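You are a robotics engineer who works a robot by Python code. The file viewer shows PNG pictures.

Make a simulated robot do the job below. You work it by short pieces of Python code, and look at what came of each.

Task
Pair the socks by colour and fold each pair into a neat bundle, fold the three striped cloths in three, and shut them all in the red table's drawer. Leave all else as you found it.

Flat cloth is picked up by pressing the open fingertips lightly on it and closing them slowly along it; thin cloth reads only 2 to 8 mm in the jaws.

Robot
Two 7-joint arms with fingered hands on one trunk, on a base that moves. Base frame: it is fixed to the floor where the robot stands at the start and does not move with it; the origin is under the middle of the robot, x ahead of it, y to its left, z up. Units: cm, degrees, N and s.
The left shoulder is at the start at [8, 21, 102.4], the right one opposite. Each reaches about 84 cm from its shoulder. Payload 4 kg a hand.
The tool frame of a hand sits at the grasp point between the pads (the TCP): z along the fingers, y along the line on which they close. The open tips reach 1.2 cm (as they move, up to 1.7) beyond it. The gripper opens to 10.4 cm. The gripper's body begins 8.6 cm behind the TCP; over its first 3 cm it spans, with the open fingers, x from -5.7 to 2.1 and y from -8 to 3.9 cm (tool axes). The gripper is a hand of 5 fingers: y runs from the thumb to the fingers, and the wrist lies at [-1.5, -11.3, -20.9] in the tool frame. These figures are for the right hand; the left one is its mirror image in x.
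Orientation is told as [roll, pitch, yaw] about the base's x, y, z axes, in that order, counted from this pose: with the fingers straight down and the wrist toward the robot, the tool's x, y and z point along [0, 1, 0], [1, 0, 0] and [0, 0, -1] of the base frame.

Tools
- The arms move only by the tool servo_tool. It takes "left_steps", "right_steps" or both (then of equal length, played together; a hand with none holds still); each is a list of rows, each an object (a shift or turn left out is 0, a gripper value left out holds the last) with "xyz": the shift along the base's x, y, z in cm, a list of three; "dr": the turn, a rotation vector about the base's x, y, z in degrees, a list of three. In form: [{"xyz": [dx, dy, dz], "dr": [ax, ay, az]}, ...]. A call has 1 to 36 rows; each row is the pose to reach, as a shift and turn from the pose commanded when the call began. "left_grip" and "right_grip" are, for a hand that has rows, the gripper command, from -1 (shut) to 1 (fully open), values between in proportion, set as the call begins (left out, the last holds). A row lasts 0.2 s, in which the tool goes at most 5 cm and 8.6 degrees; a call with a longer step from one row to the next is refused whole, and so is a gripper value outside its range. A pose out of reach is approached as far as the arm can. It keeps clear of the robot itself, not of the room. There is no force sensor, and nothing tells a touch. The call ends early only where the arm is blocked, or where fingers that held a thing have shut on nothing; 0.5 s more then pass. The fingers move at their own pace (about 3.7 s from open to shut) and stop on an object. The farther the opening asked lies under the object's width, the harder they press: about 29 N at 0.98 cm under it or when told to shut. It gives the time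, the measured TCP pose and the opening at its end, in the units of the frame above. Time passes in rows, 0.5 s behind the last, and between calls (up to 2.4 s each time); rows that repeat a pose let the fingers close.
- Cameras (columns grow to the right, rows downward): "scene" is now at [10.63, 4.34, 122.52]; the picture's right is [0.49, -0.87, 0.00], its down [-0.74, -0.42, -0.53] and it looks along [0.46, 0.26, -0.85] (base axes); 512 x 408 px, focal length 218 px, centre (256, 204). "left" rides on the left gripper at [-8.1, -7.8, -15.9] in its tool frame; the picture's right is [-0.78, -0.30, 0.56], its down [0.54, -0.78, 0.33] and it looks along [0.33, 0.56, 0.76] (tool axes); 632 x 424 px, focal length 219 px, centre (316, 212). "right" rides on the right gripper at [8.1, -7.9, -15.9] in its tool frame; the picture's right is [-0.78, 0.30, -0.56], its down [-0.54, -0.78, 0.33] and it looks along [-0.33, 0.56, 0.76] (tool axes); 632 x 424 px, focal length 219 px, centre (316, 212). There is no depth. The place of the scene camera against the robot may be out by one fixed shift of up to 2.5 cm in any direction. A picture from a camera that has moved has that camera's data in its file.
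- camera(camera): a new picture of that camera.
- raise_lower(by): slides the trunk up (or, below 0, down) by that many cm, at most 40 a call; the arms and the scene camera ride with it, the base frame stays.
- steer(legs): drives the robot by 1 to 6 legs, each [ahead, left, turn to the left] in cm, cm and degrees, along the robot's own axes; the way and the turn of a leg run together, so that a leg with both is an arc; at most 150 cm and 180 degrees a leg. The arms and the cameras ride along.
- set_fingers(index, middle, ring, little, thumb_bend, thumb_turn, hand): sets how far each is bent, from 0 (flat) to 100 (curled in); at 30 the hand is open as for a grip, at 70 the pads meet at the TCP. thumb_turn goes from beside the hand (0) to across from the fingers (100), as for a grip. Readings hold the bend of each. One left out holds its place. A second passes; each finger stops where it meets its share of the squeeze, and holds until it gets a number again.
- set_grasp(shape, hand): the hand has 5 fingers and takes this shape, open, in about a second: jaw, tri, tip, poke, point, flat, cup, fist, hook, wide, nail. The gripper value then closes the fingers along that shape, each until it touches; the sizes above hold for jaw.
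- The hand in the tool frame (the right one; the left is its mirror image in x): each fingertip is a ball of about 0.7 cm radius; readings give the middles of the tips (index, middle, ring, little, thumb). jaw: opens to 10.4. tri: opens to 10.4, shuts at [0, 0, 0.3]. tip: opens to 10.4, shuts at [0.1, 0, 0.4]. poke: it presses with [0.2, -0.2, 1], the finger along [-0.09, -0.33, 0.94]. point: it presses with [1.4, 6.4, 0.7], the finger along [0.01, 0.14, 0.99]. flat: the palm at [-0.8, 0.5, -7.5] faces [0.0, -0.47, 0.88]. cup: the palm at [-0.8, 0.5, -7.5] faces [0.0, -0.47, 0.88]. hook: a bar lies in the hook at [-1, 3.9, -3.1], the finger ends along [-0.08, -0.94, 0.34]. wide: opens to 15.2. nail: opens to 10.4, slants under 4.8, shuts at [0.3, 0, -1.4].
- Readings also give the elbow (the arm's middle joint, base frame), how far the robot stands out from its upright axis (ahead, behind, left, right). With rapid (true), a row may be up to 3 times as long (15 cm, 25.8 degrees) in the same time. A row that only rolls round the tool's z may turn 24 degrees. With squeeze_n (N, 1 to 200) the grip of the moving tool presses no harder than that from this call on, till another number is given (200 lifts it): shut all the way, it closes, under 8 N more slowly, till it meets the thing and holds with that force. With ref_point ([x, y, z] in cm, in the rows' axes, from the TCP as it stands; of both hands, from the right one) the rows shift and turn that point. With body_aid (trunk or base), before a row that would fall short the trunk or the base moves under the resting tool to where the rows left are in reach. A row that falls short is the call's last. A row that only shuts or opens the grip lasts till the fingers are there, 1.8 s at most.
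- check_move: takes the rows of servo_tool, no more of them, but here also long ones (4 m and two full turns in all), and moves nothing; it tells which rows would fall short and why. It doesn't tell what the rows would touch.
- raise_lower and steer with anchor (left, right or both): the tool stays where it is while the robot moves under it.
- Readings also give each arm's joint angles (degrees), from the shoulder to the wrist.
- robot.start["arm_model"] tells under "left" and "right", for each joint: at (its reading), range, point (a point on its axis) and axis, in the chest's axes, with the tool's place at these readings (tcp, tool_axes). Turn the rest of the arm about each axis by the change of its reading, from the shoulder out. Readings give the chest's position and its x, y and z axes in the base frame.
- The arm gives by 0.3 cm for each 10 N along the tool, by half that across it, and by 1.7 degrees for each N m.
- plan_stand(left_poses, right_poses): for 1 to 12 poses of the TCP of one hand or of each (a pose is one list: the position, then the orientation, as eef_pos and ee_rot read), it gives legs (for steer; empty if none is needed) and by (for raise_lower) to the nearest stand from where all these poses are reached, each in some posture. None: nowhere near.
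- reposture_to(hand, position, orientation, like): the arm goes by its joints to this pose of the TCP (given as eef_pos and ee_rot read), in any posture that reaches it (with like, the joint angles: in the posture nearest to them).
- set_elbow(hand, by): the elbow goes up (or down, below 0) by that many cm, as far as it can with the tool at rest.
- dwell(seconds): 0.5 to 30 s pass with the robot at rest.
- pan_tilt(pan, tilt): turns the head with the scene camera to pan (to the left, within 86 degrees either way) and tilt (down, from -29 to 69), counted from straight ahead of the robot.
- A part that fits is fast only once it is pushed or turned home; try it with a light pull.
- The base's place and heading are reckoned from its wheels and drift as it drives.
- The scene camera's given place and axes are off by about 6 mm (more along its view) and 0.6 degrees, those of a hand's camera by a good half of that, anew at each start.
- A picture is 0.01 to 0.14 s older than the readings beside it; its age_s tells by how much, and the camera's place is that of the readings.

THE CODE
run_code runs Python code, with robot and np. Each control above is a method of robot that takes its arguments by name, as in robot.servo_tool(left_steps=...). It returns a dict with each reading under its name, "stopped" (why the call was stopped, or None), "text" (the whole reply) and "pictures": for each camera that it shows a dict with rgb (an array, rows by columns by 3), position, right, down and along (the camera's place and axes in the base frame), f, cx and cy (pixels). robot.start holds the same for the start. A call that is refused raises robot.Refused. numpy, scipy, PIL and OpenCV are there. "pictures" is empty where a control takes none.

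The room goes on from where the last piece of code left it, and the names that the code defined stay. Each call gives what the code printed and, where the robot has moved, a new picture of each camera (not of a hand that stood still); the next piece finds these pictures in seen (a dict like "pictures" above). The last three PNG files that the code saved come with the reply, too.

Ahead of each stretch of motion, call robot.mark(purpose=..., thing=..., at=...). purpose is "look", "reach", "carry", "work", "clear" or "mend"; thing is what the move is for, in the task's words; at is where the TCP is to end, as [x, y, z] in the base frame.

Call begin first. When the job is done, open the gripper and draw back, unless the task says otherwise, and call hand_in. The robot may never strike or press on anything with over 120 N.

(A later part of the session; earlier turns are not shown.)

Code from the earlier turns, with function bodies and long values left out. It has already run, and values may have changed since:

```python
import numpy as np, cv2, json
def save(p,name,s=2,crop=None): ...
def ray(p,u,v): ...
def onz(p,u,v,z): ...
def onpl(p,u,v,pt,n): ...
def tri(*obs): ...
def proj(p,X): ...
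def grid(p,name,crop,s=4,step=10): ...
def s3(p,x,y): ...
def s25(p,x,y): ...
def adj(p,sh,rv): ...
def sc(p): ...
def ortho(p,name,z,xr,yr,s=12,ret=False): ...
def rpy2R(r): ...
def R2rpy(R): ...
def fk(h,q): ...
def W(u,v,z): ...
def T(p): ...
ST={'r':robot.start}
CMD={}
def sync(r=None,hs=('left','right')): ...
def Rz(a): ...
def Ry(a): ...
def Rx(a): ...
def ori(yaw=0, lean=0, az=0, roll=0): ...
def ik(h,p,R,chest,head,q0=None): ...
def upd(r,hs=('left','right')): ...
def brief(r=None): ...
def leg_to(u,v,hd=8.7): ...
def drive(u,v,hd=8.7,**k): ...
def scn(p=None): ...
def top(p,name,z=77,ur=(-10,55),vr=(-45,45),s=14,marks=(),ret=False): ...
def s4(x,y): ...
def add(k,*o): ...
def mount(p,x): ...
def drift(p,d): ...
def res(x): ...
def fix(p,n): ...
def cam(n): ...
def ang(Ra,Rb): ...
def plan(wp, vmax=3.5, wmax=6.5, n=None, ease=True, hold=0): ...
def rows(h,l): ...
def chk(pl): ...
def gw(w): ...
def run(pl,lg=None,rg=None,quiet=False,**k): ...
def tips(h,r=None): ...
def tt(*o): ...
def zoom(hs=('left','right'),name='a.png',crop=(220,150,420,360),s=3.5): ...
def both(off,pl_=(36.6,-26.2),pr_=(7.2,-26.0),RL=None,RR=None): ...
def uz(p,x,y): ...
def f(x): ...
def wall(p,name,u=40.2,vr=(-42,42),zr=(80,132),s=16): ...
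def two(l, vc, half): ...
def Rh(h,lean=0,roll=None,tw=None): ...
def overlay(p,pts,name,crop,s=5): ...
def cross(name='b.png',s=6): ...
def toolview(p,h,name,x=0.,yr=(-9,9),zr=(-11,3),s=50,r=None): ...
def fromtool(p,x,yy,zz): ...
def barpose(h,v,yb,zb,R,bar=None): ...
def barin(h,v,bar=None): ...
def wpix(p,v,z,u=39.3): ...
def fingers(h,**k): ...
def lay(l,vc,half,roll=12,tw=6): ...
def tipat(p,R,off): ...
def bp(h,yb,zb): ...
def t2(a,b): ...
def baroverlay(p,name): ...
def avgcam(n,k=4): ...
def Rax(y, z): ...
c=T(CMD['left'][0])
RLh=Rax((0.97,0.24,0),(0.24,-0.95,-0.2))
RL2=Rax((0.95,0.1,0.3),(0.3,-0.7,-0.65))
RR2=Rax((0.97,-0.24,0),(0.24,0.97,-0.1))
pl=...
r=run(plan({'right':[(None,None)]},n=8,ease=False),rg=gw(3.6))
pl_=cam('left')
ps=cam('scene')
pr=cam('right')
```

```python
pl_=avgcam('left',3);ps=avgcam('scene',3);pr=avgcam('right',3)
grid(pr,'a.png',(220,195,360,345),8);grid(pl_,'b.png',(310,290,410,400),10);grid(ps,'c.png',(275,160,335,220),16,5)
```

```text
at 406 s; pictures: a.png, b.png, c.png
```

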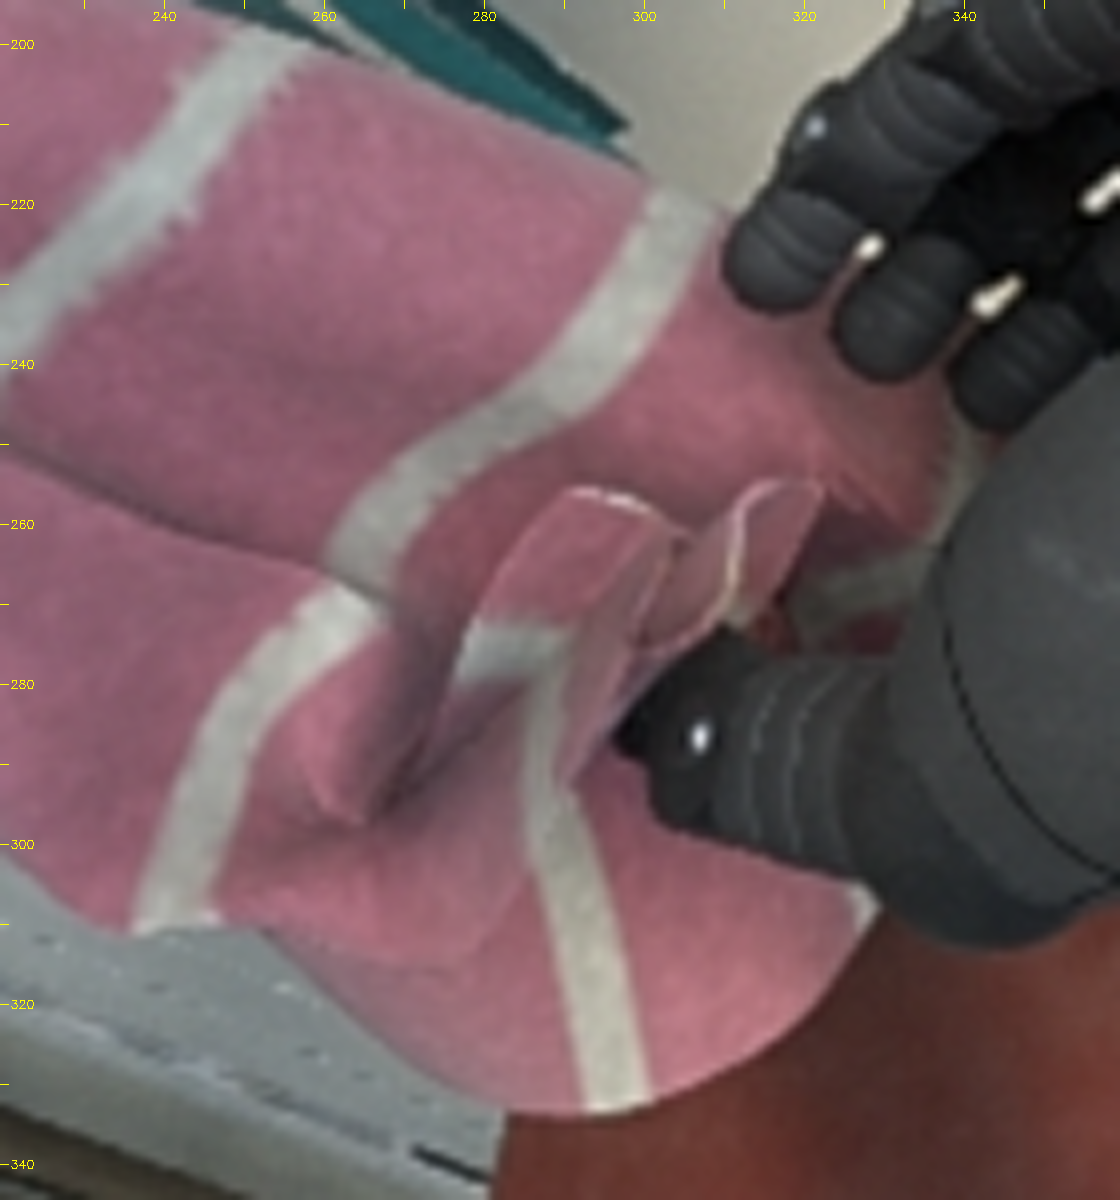

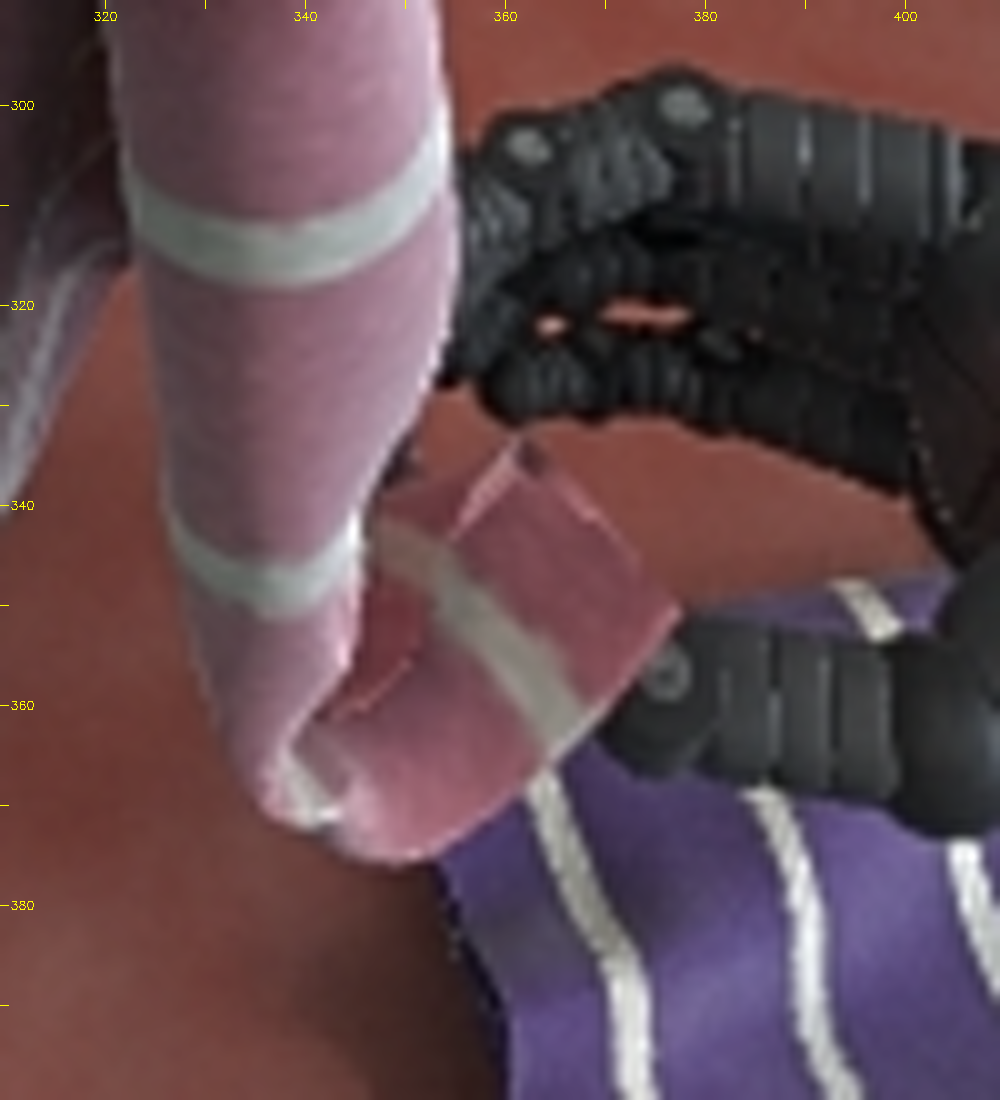

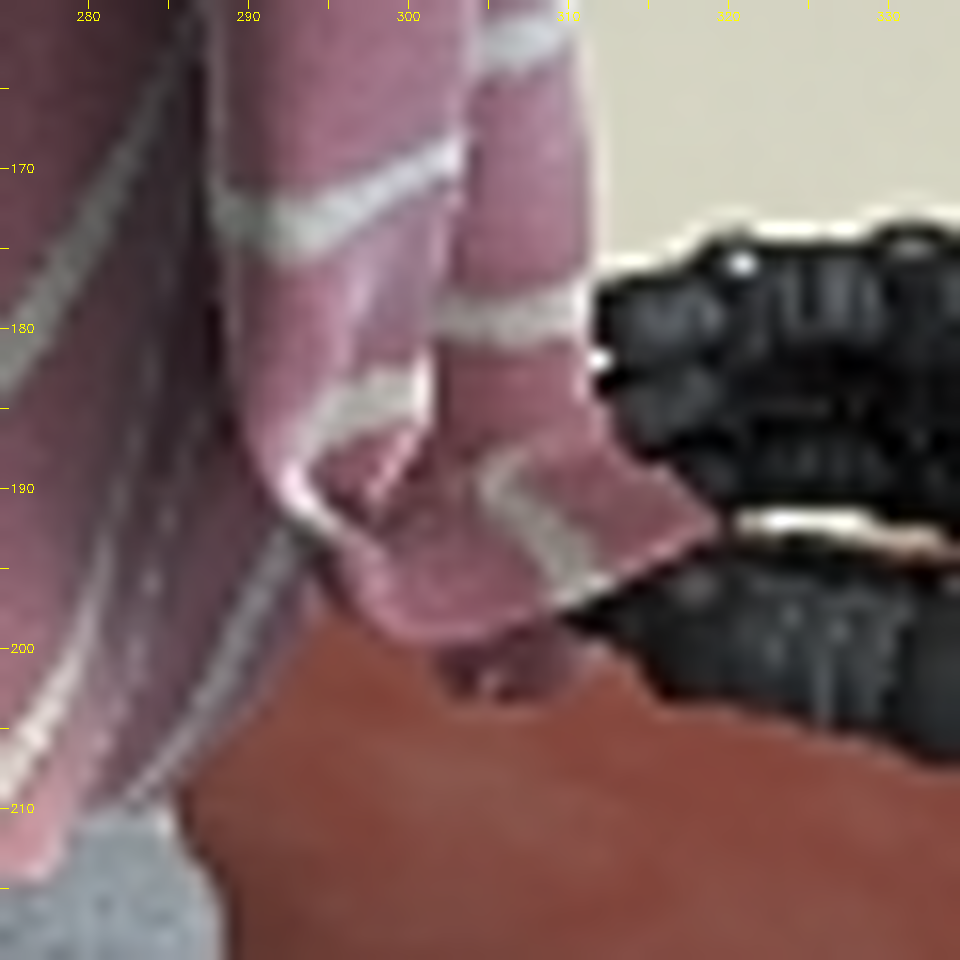

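```python
r=ST['r'];Rr=rpy2R(r['right_ee_rot']);pR=np.array(r['right_eef_pos'])
for k,o in [('TR',[(pl_,377.5,350.3),(ps,319.5,192)]),('s5 edge',[(pl_,366,363),(ps,310.5,197.3)]),('fold1',[(pl_,361.5,334),(ps,315.5,188.3)]),('fold1 b',[(pl_,361.5,334),(pr,290.5,256)]),('s5 fold',[(pl_,353,347),(pr,279,276)]),('bend',[(pl_,349,375),(ps,301,199.3)])]:
    x,e=tri(*o);print(k,T(x).round(2),e,(Rr.T@(x-pR)).round(2),proj(pr,x).round(1))
print(r['right_fingertips'])
```

```text
TR [ 14.21  -5.91 106.33] [0.1, 0.1] [ 1.72 -3.25 -1.88] [299.3 279.3]
s5 edge [ 13.48  -4.19 105.25] [0.18, 0.18] [ 0.8  -4.38 -0.29] [293.6 301. ]
fold1 [ 17.23  -5.41 104.74] [0.02, 0.02] [ 0.26 -0.45 -0.5 ] [316.5 257. ]
fold1 b [ 16.4   -4.62 106.75] [0.06, 0.06] [ 2.32 -1.44 -0.15] [290.5 256.8]
s5 fold [ 15.26  -3.05 106.39] [0.09, 0.09] [ 2.09 -2.92  1.12] [278.9 277.2]
bend [ 12.87  -1.95 104.85] [0.03, 0.03] [ 0.61 -5.51  1.77] [278.2 316.9]
[[0.65, 2.53, 0.41], [-1.11, 2.52, 0.39], [-2.7, 2.58, 0.04], [-4.28, 2.68, -1.17], [0.09, -2.64, 0.23]]
at 406 s; pictures: none, as the robot has not moved
```

```python
r=run(plan({'right':[(None,None)]},n=7,ease=False),rg=-1);print(r['right_bend'])
RLs=Rax((0.9,-0.1,0.42),(0.38,-0.55,-0.75));RRs=Rax((0.9,0.1,0.42),(0.38,0.55,-0.75))
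pl=plan({'left':[((15,10,119),None),((13,14.3,115),RLs)],'right':[((16,-6.5,108),None),((13,-5.2,113),RRs)]},vmax=2.2,wmax=6,hold=1)
chk(pl)
r=run(pl)
pl_=cam('left');ps=cam('scene');pr=cam('right')
save(ps,'c.png',4,(160,80,380,300))
```

```text
t 409.2 stopped None base [-35.61   0.3 ] 9.0 chest z 116.25
  left [ 17.     3.   121.54] cmd [ 17.    3.  121.5] rpy [-47.1 -18.1   7.1] w 0.0 elb [ -4.  38. 110.] q [ 33.  80. -46. 109.  53. -75.  77.]
  right [ 17.78  -5.06 104.43] cmd [ 18.  -5. 104.] rpy [ 84.2  -0.1 -14.1] w 0.0 elb [-22. -22.  87.] q [ 14.  15. -11. 110.  56. -53.  45.]
[69.0, 71.0, 72.0, 72.0, 70.0, 100.0]
every row is in reach
left fingertips at the last pose, as now bent (base frame): [[56.0, 40.4, 115.2], [56.9, 42.3, 114.3], [56.4, 43.7, 113.8], [56.2, 45.5, 114.1], [56.4, 41.7, 115.1]]
right fingertips at the last pose, as now bent (base frame): [[58.9, 22.7, 113.6], [59.4, 21.3, 112.6], [59.8, 19.8, 112.2], [60.3, 17.9, 112.5], [57.9, 22.1, 112.8]]
t 413.9 stopped None base [-35.61   0.3 ] 9.0 chest z 116.32
  left [ 12.94  14.31 115.03] cmd [ 13.   14.3 115. ] rpy [-31.7 -28.7  -3.3] w 0.0 elb [-15.  44. 102.] q [ 57.  64. -47. 122.  63. -70.  45.]
  right [ 12.83  -5.25 113.45] cmd [ 13.   -5.2 113. ] rpy [ 31.7 -29.    3.2] w 0.0 elb [ -8. -28.  94.] q [ 18.  47. -25. 125.  32. -89.  39.]
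at 414 s; pictures: scene, right, left, c.png
```

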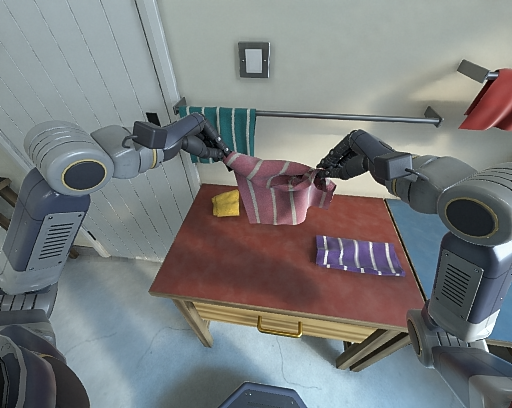

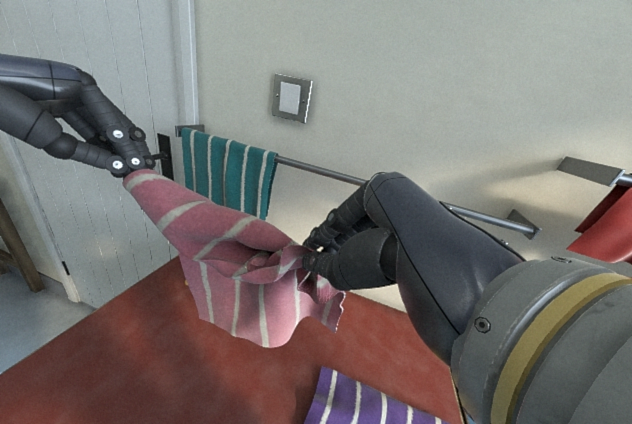

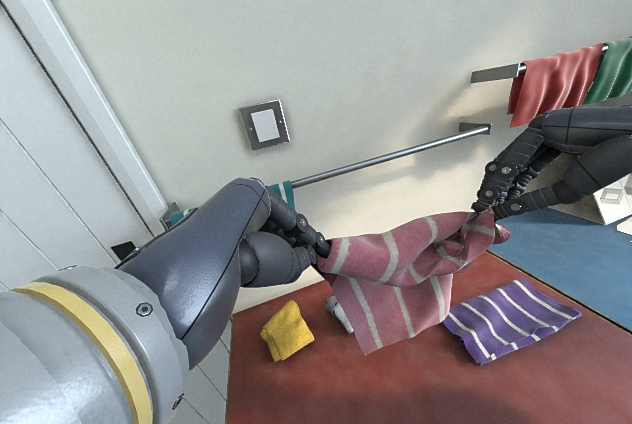

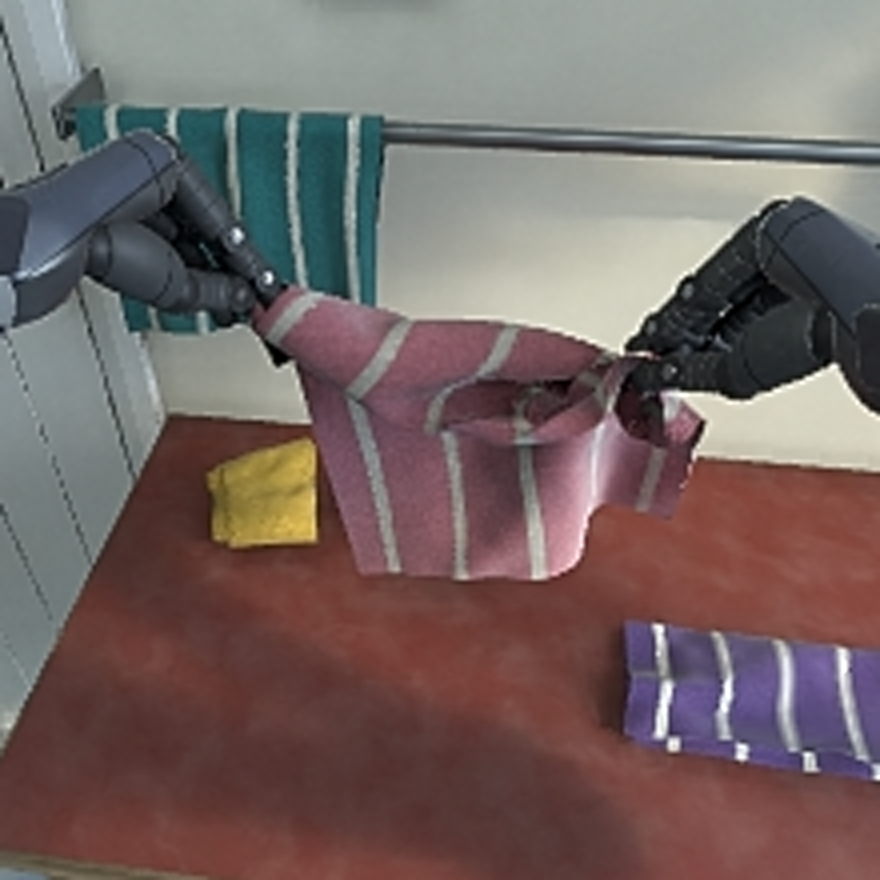

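```python
ps=cam('scene');pl_=cam('left');pr=cam('right')
print('BL',tt((ps,250,223.3),(pl_,365,355)),'BR',tt((ps,327.5,209.5),(pr,335.5,332)),'s3',tt((ps,295,224.5),(pr,266,346)),'s2',tt((ps,275.3,224.5),(pr,234,333)))
grid(pr,'a.png',(110,150,360,360),5);grid(pl_,'b.png',(300,190,530,370),5)
```

```text
BL (array([15.74, 10.32, 91.66]), [0.15, 0.15]) BR (array([ 19.23, -10.  ,  96.32]), [0.17, 0.17]) s3 (array([14.18, -1.61, 94.91]), [0.22, 0.22]) s2 (array([14.42,  3.48, 93.98]), [0.3, 0.3])
at 414 s; pictures: a.png, b.png
```

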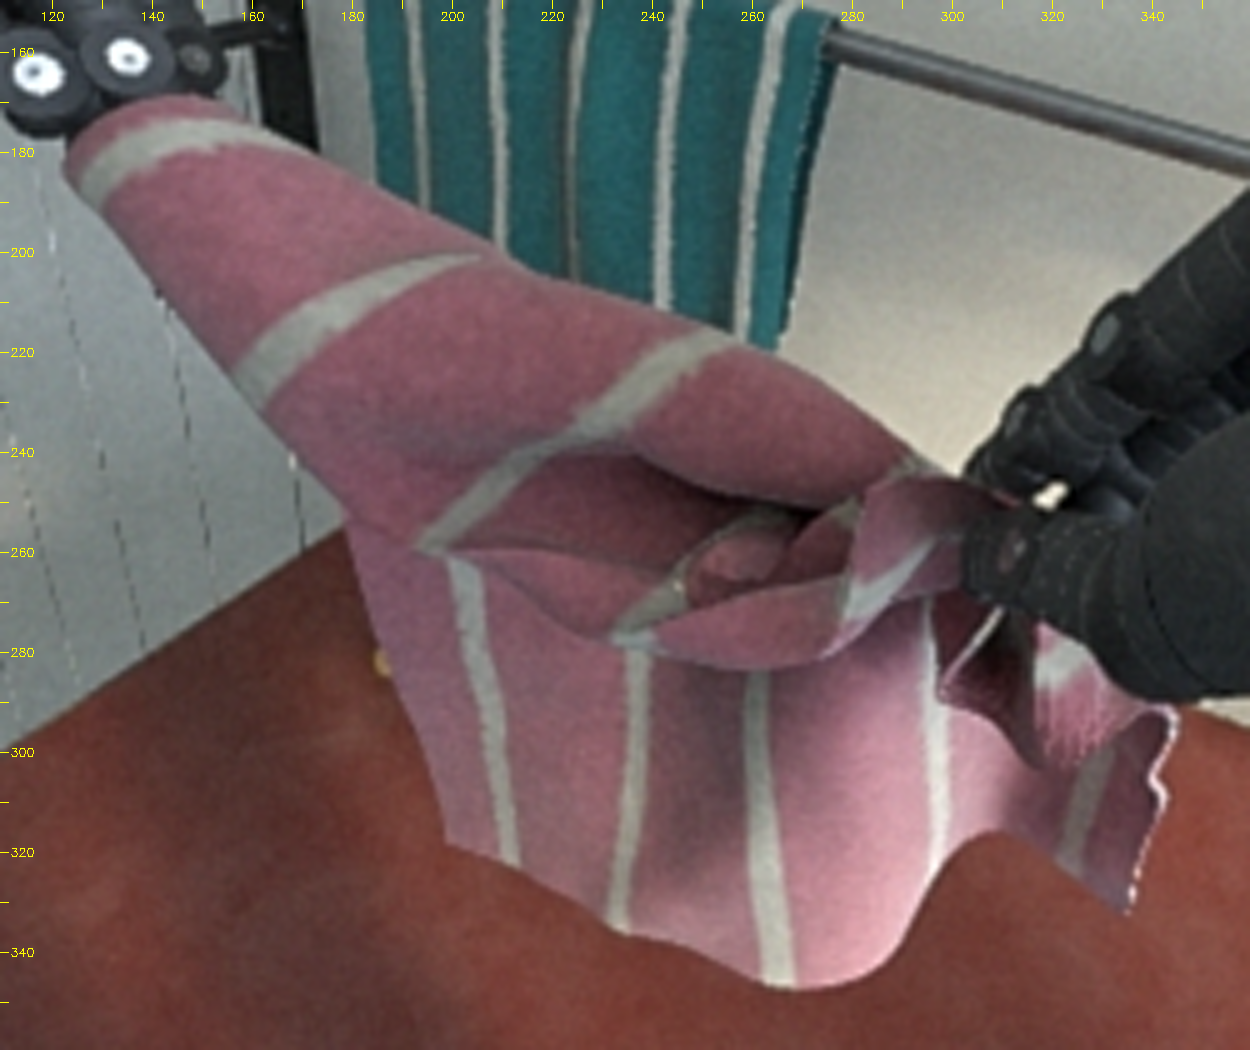

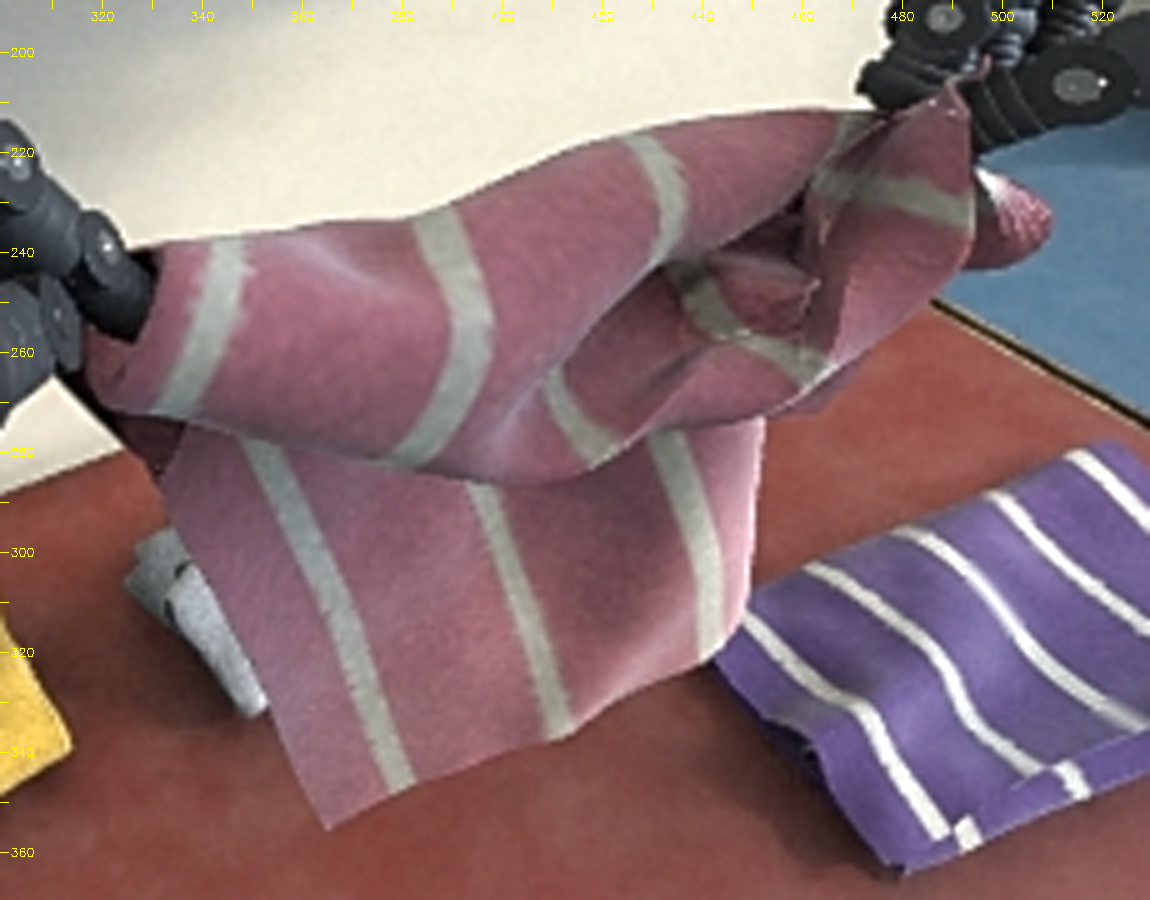

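```python
robot.mark(purpose='mend',thing='pink striped cloth',at=list(W(23,17,81.5)))
RLe=Rax((0.97,-0.1,0.2),(0.15,-0.55,-0.82));RRe=Rax((0.97,0.1,0.2),(0.15,0.55,-0.82))
pl=plan({'left':[((1,18,112),None),((-5,18.5,99.5),RLe),((3,18.5,96.5),RLe),((12,18.5,90.5),RLe),((22.5,18.5,82.2),RLe)],
 'right':[((0,-1.5,106.5),None),((-5.5,-1,93.5),RRe),((1.5,-1,91.5),RRe),((9,-1,87),RRe),((17,-1,81.8),RRe)]},vmax=3.0,hold=0)
chk(pl)
```

```text
left hand would fall short: row 8, 9, 10, 11, 12 (row 8: the arm would meet the robot's body; short by 0.7 cm and 1.0 degrees; another posture of the arm reaches the last pose; with body_aid the robot looks for a place from which the rows are in reach)
right hand would fall short: row 5, 6, 7, 8, 9, 10, 11, 12, 13, 14 (row 5: the arm would meet the robot's body; short by 1.9 cm and 0.0 degrees; another posture of the arm reaches the last pose; with body_aid the robot looks for a place from which the rows are in reach)
left fingertips at the last pose, as now bent (base frame): [[64.8, 46.1, 82.3], [65.4, 47.8, 81.2], [64.8, 49.2, 80.8], [64.8, 51.1, 81.1], [65.2, 47.2, 82.1]]
right fingertips at the last pose, as now bent (base frame): [[62.1, 27.6, 82.3], [62.5, 26.0, 81.3], [62.8, 24.6, 80.8], [63.4, 22.6, 81.0], [61.2, 26.8, 81.8]]
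at 414 s; pictures: scene
```

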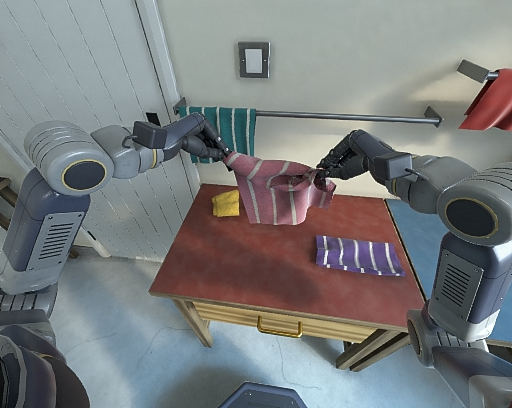

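```python
RLe=Rax((0.99,-0.1,0.0),(0.0,-0.55,-0.83));RRe=Rax((0.99,0.1,0.0),(0.0,0.55,-0.83))
pl=plan({'left':[((5,17.5,110),RLe),((0,18.5,102),RLe),((5,18.5,98.5),RLe),((13,18.5,91.5),RLe),((23,18.5,82.4),RLe)],
 'right':[((4.5,-2,105),RRe),((0,-1,96),RRe),((4,-1,93.2),RRe),((10.5,-1,88),RRe),((18,-1,82),RRe)]},vmax=3.0,hold=0)
x=chk(pl)
```

```text
every row is in reach
left fingertips at the last pose, as now bent (base frame): [[65.3, 46.1, 82.5], [65.7, 47.9, 81.3], [65.0, 49.3, 80.9], [65.0, 51.1, 81.1], [65.6, 47.3, 82.2]]
right fingertips at the last pose, as now bent (base frame): [[63.1, 27.7, 82.5], [63.3, 26.1, 81.5], [63.5, 24.7, 80.9], [64.1, 22.7, 81.1], [62.1, 26.9, 82.1]]
at 414 s; pictures: scene
```

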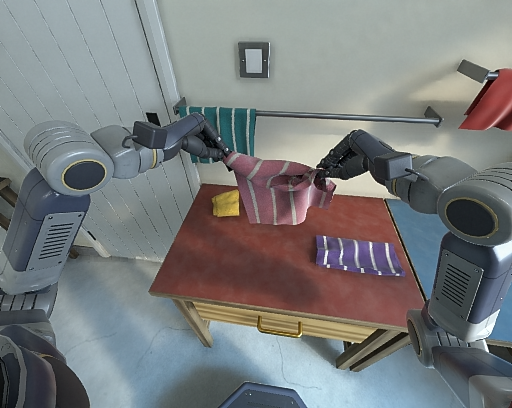

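```python
r=run(pl)
pl_=cam('left');ps=cam('scene');pr=cam('right')
top(ps,'a.png',78.0,(-5,32),(-14,26),24);top(pl_,'b.png',78.0,(-5,32),(-14,26),24);top(pr,'c.png',78.0,(-5,32),(-14,26),24)
```

```text
t 418.3 stopped None base [-35.61   0.3 ] 9.0 chest z 116.29
  left [22.94 18.5  82.46] cmd [23.  18.5 82.4] rpy [-33.5  -2.6  -3.9] w 0.0 elb [-18.  38.  93.] q [ 52.  42. -63.  76.  65. -54.   8.]
  right [17.83 -1.   82.44] cmd [18. -1. 82.] rpy [33.3 -2.8  3.7] w 0.0 elb [-20. -25.  88.] q [ 20.  20. -38.  92.  29. -59.  26.]
at 418 s; pictures: scene, right, left, a.png, b.png, c.png
```

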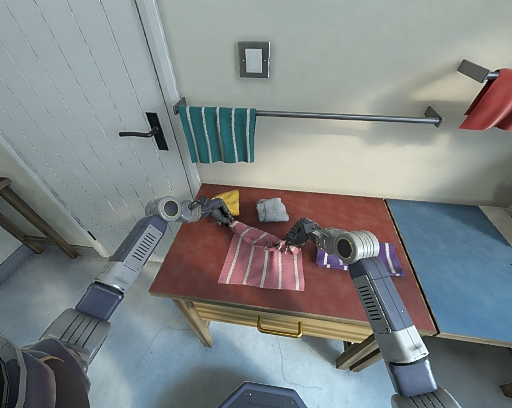

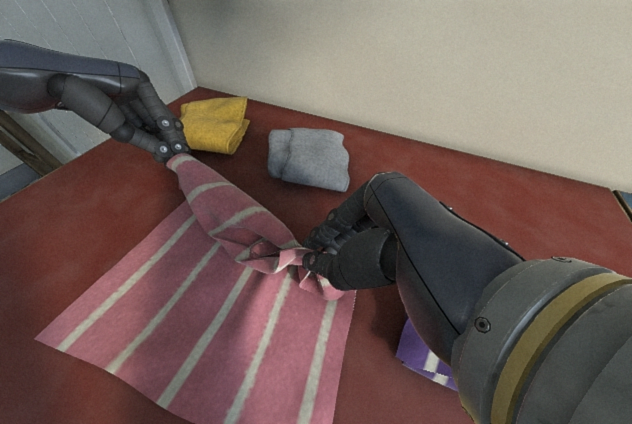

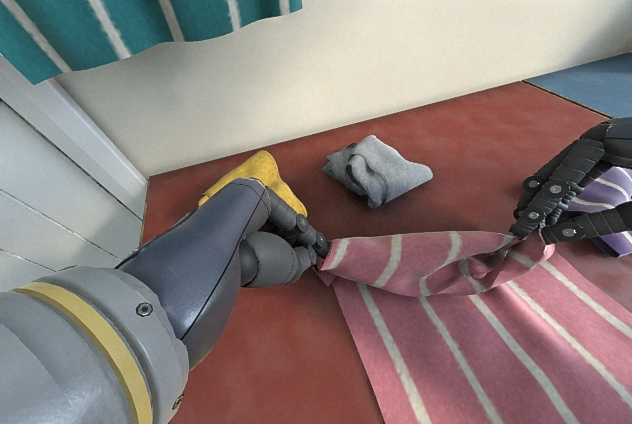

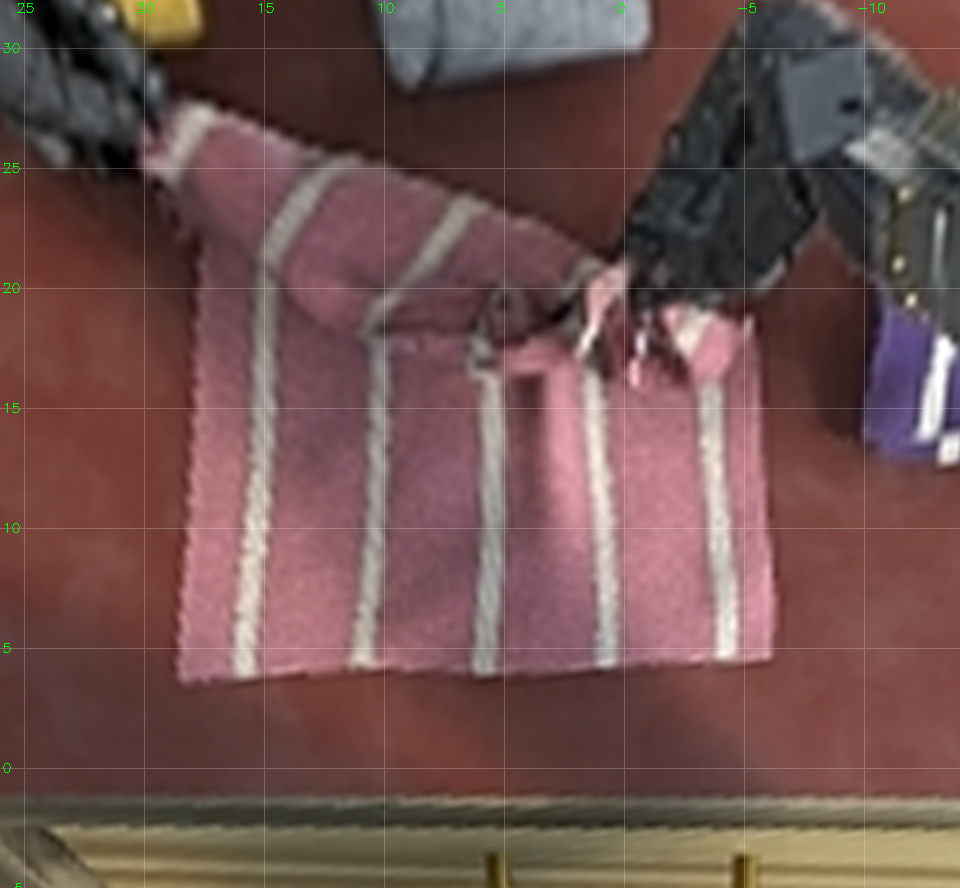

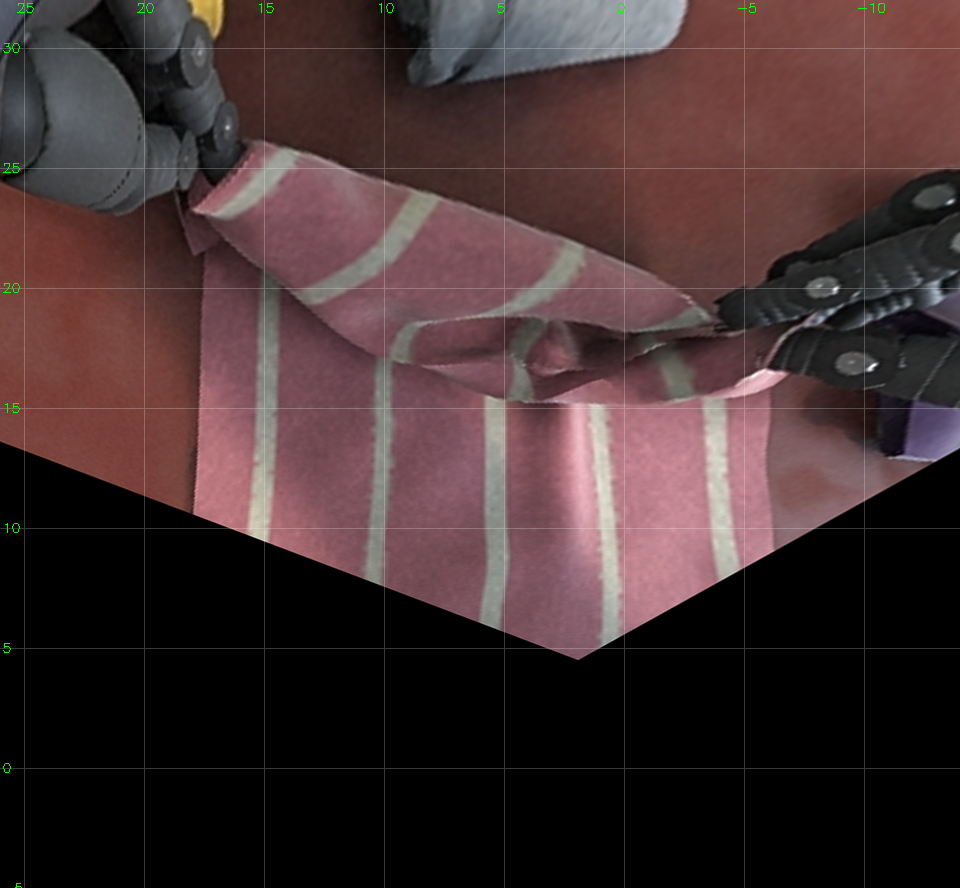

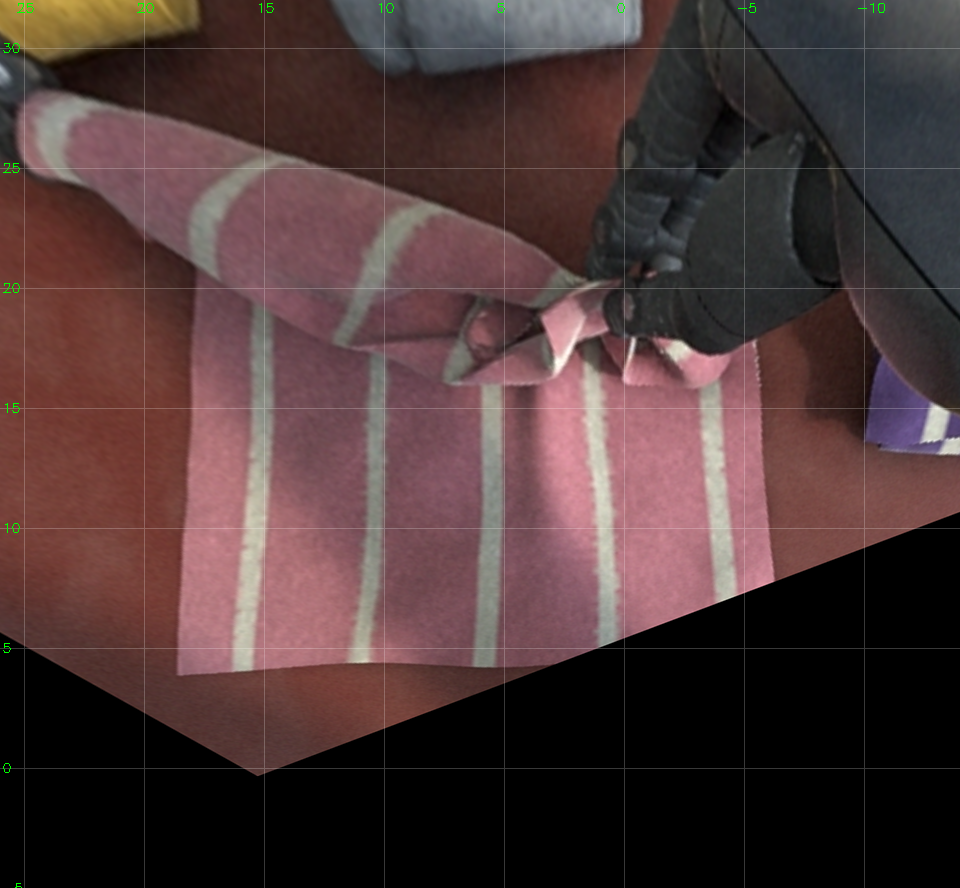

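```python
RLf=Rh('left',0,18,6);RRf=Rh('right',0,15,6)
r=run(plan({'left':[((24.5,18.6,81.3),RLf)],'right':[((23,-1.6,81.0),RRf)]},vmax=1.5),quiet=True)
robot.mark(purpose='clear',thing='pink striped cloth',at=list(W(25,-4,85)))
r=run(plan({'left':[((25.0,19.3,81.6),None),((25.2,21.5,83),None)],'right':[((24,-1.8,81.2),None),((24.6,-3.5,82.5),None)]},n=8,ease=False),gw(3.6),gw(3.6),quiet=True)
r=run(plan({'left':[((24,22,86),None),((17,19,86),Rh('left',1,3,7))],'right':[((23.5,-5,86),None),((17,-5.5,86),Rh('right',1,3,7))]},vmax=2.5))
pl_=cam('left');ps=cam('scene');pr=cam('right')
top(ps,'a.png',78.0,(-2,35),(-14,26),24);top(pl_,'b.png',78.0,(-2,35),(-14,26),24);top(pr,'c.png',78.0,(-2,35),(-14,26),24)
```

```text
t 424.4 stopped None base [-35.61   0.3 ] 9.0 chest z 116.38
  left [16.98 18.94 86.07] cmd [17. 19. 86.] rpy [-2.9 -1.1 -6.8] w 3.8 elb [-17.  41.  96.] q [ 54.  49. -76. 102.  34. -73.  30.]
  right [16.74 -5.53 86.44] cmd [17.  -5.5 86. ] rpy [ 3.  -1.4  6.8] w 3.7 elb [-14. -26.  90.] q [ 16.  33. -47.  99.   9. -85.  30.]
at 424 s; pictures: scene, right, left, a.png, b.png, c.png
```

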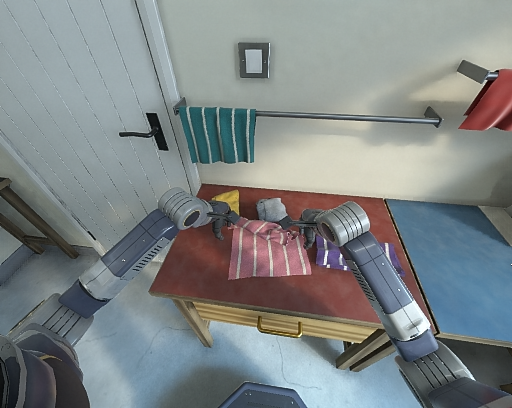

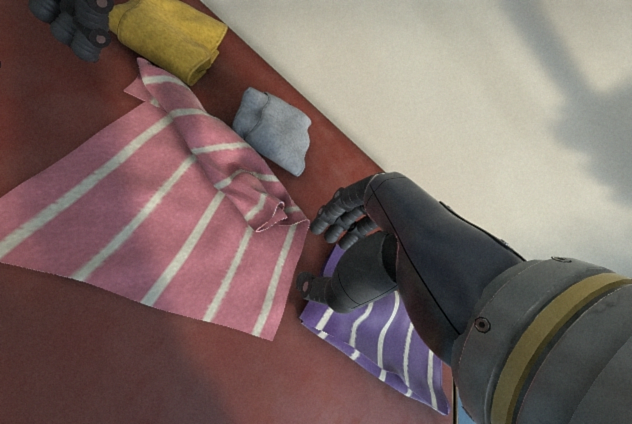

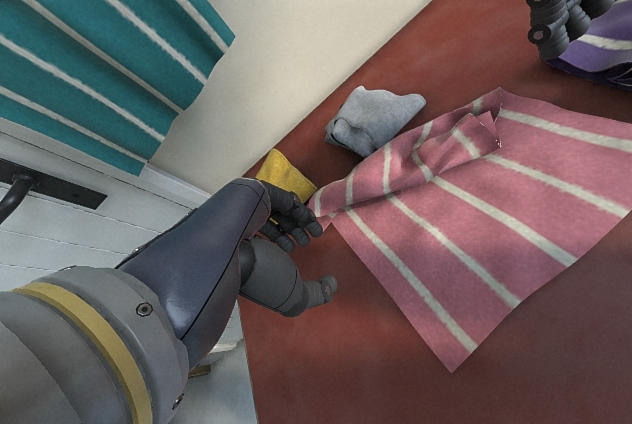

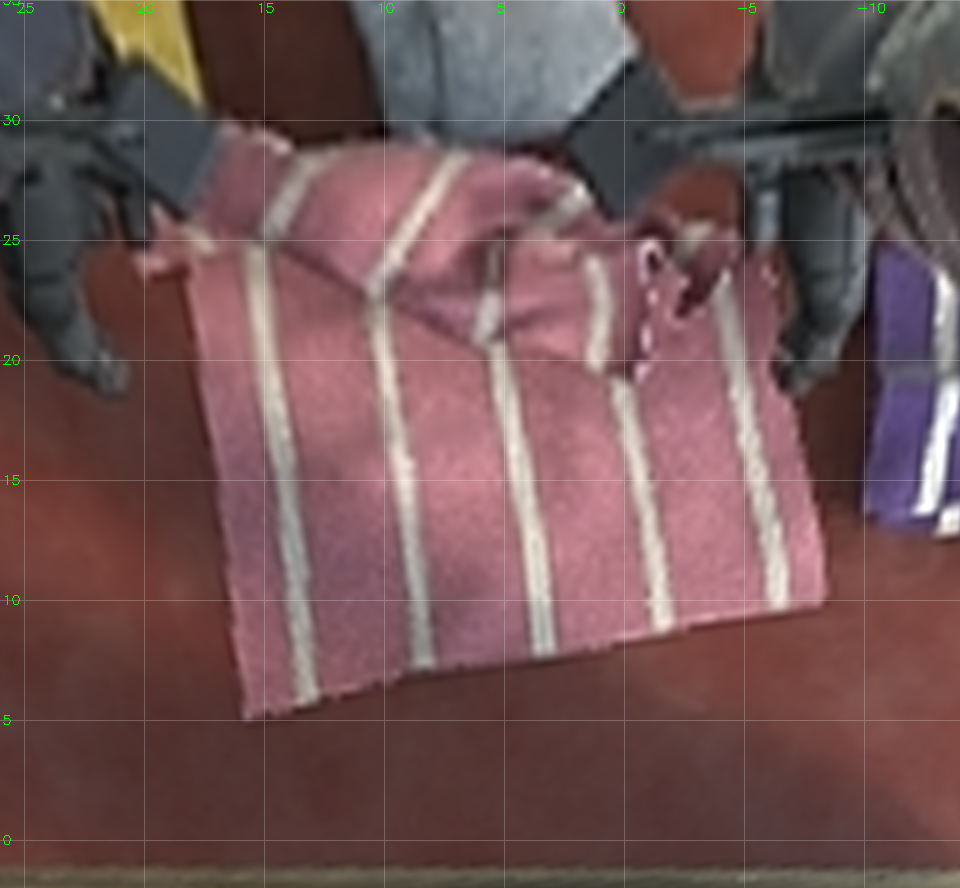

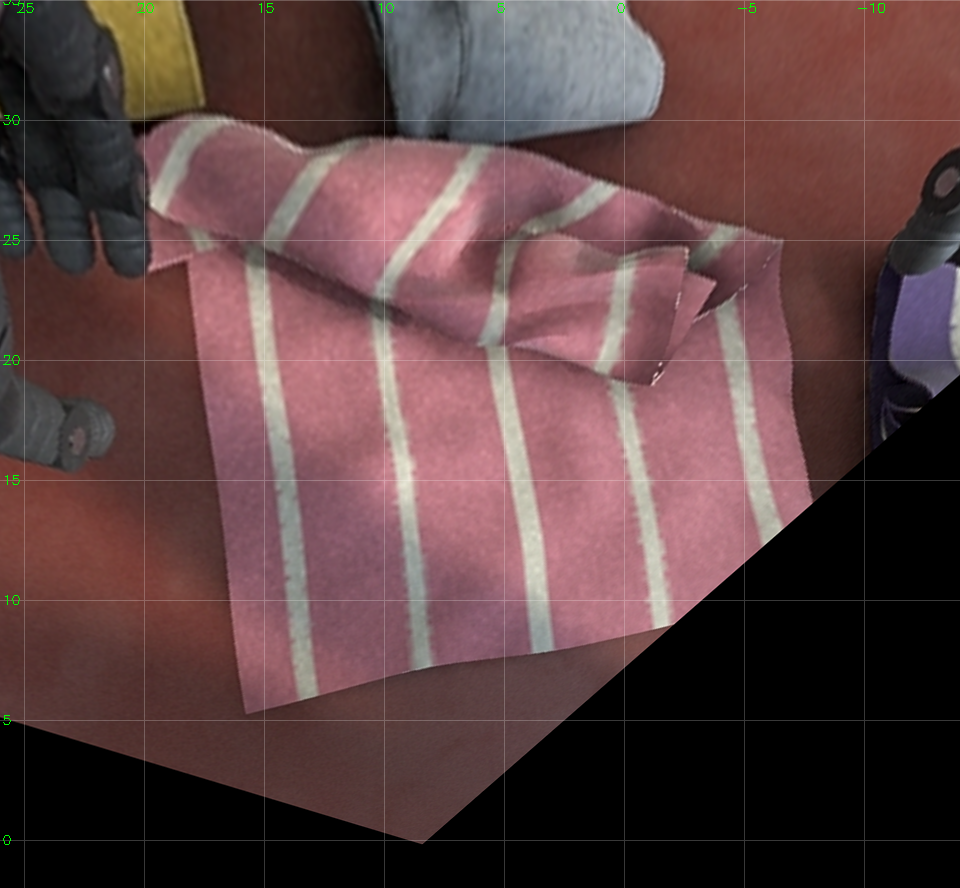

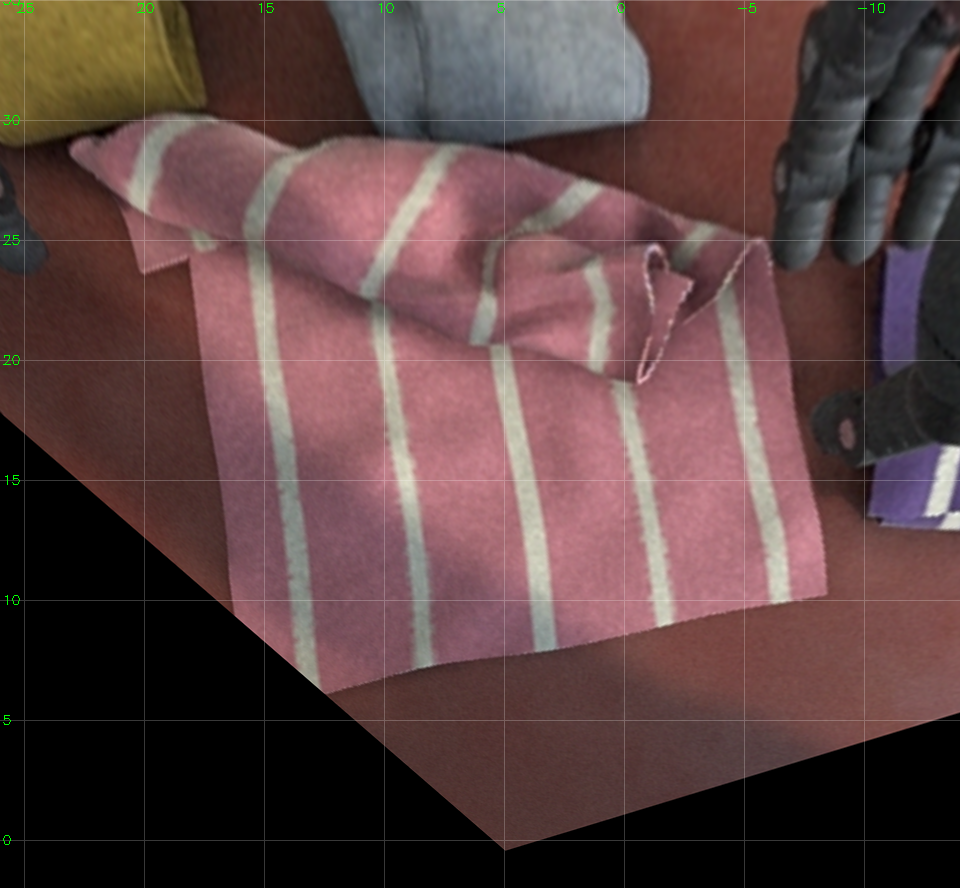

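```python
sync()
RL=Rz(4)@Rh('left',1.2,1.8,0);RR=Rz(10)@Rh('right',1.2,1.8,0)
robot.mark(purpose='reach',thing='pink striped cloth',at=list(W(20.3,-5.3,78.7)))
r=run(plan({'left':[((16.1,15.8,81.8),RL)],'right':[((20.25,-5.4,82.2),RR)]},vmax=2),gw(3.3),gw(3.2))
mk=list(tips('left'))+list(tips('right'));print(np.round(mk,2))
pl_=cam('left');pr=cam('right')
top(pl_,'b.png',78.0,(2,32),(-12,22),28,marks=mk);top(pr,'c.png',78.0,(2,32),(-12,22),28,marks=mk)
```

```text
t 426.4 stopped None base [-35.61   0.3 ] 9.0 chest z 116.34
  left [16.13 15.82 81.81] cmd [16.1 15.8 81.8] rpy [-1.7 -0.9  3.7] w 3.43 elb [-16.  37.  94.] q [ 48.  42. -81. 101.  17. -76.  46.]
  right [20.25 -5.43 82.21] cmd [20.25 -5.4  82.2 ] rpy [ 1.8 -0.8  9.9] w 3.23 elb [-13. -26.  91.] q [ 15.  34. -46.  87.  11. -75.  25.]
[[18.54 15.4  81.45]
 [18.37 17.13 81.38]
 [18.33 18.61 81.78]
 [18.47 20.33 82.91]
 [13.63 15.66 81.47]
 [22.41 -4.49 81.95]
 [22.67 -6.06 81.76]
 [22.96 -7.64 82.13]
 [23.41 -9.28 83.41]
 [17.95 -5.83 81.91]]
at 426 s; pictures: scene, right, left, b.png, c.png
```

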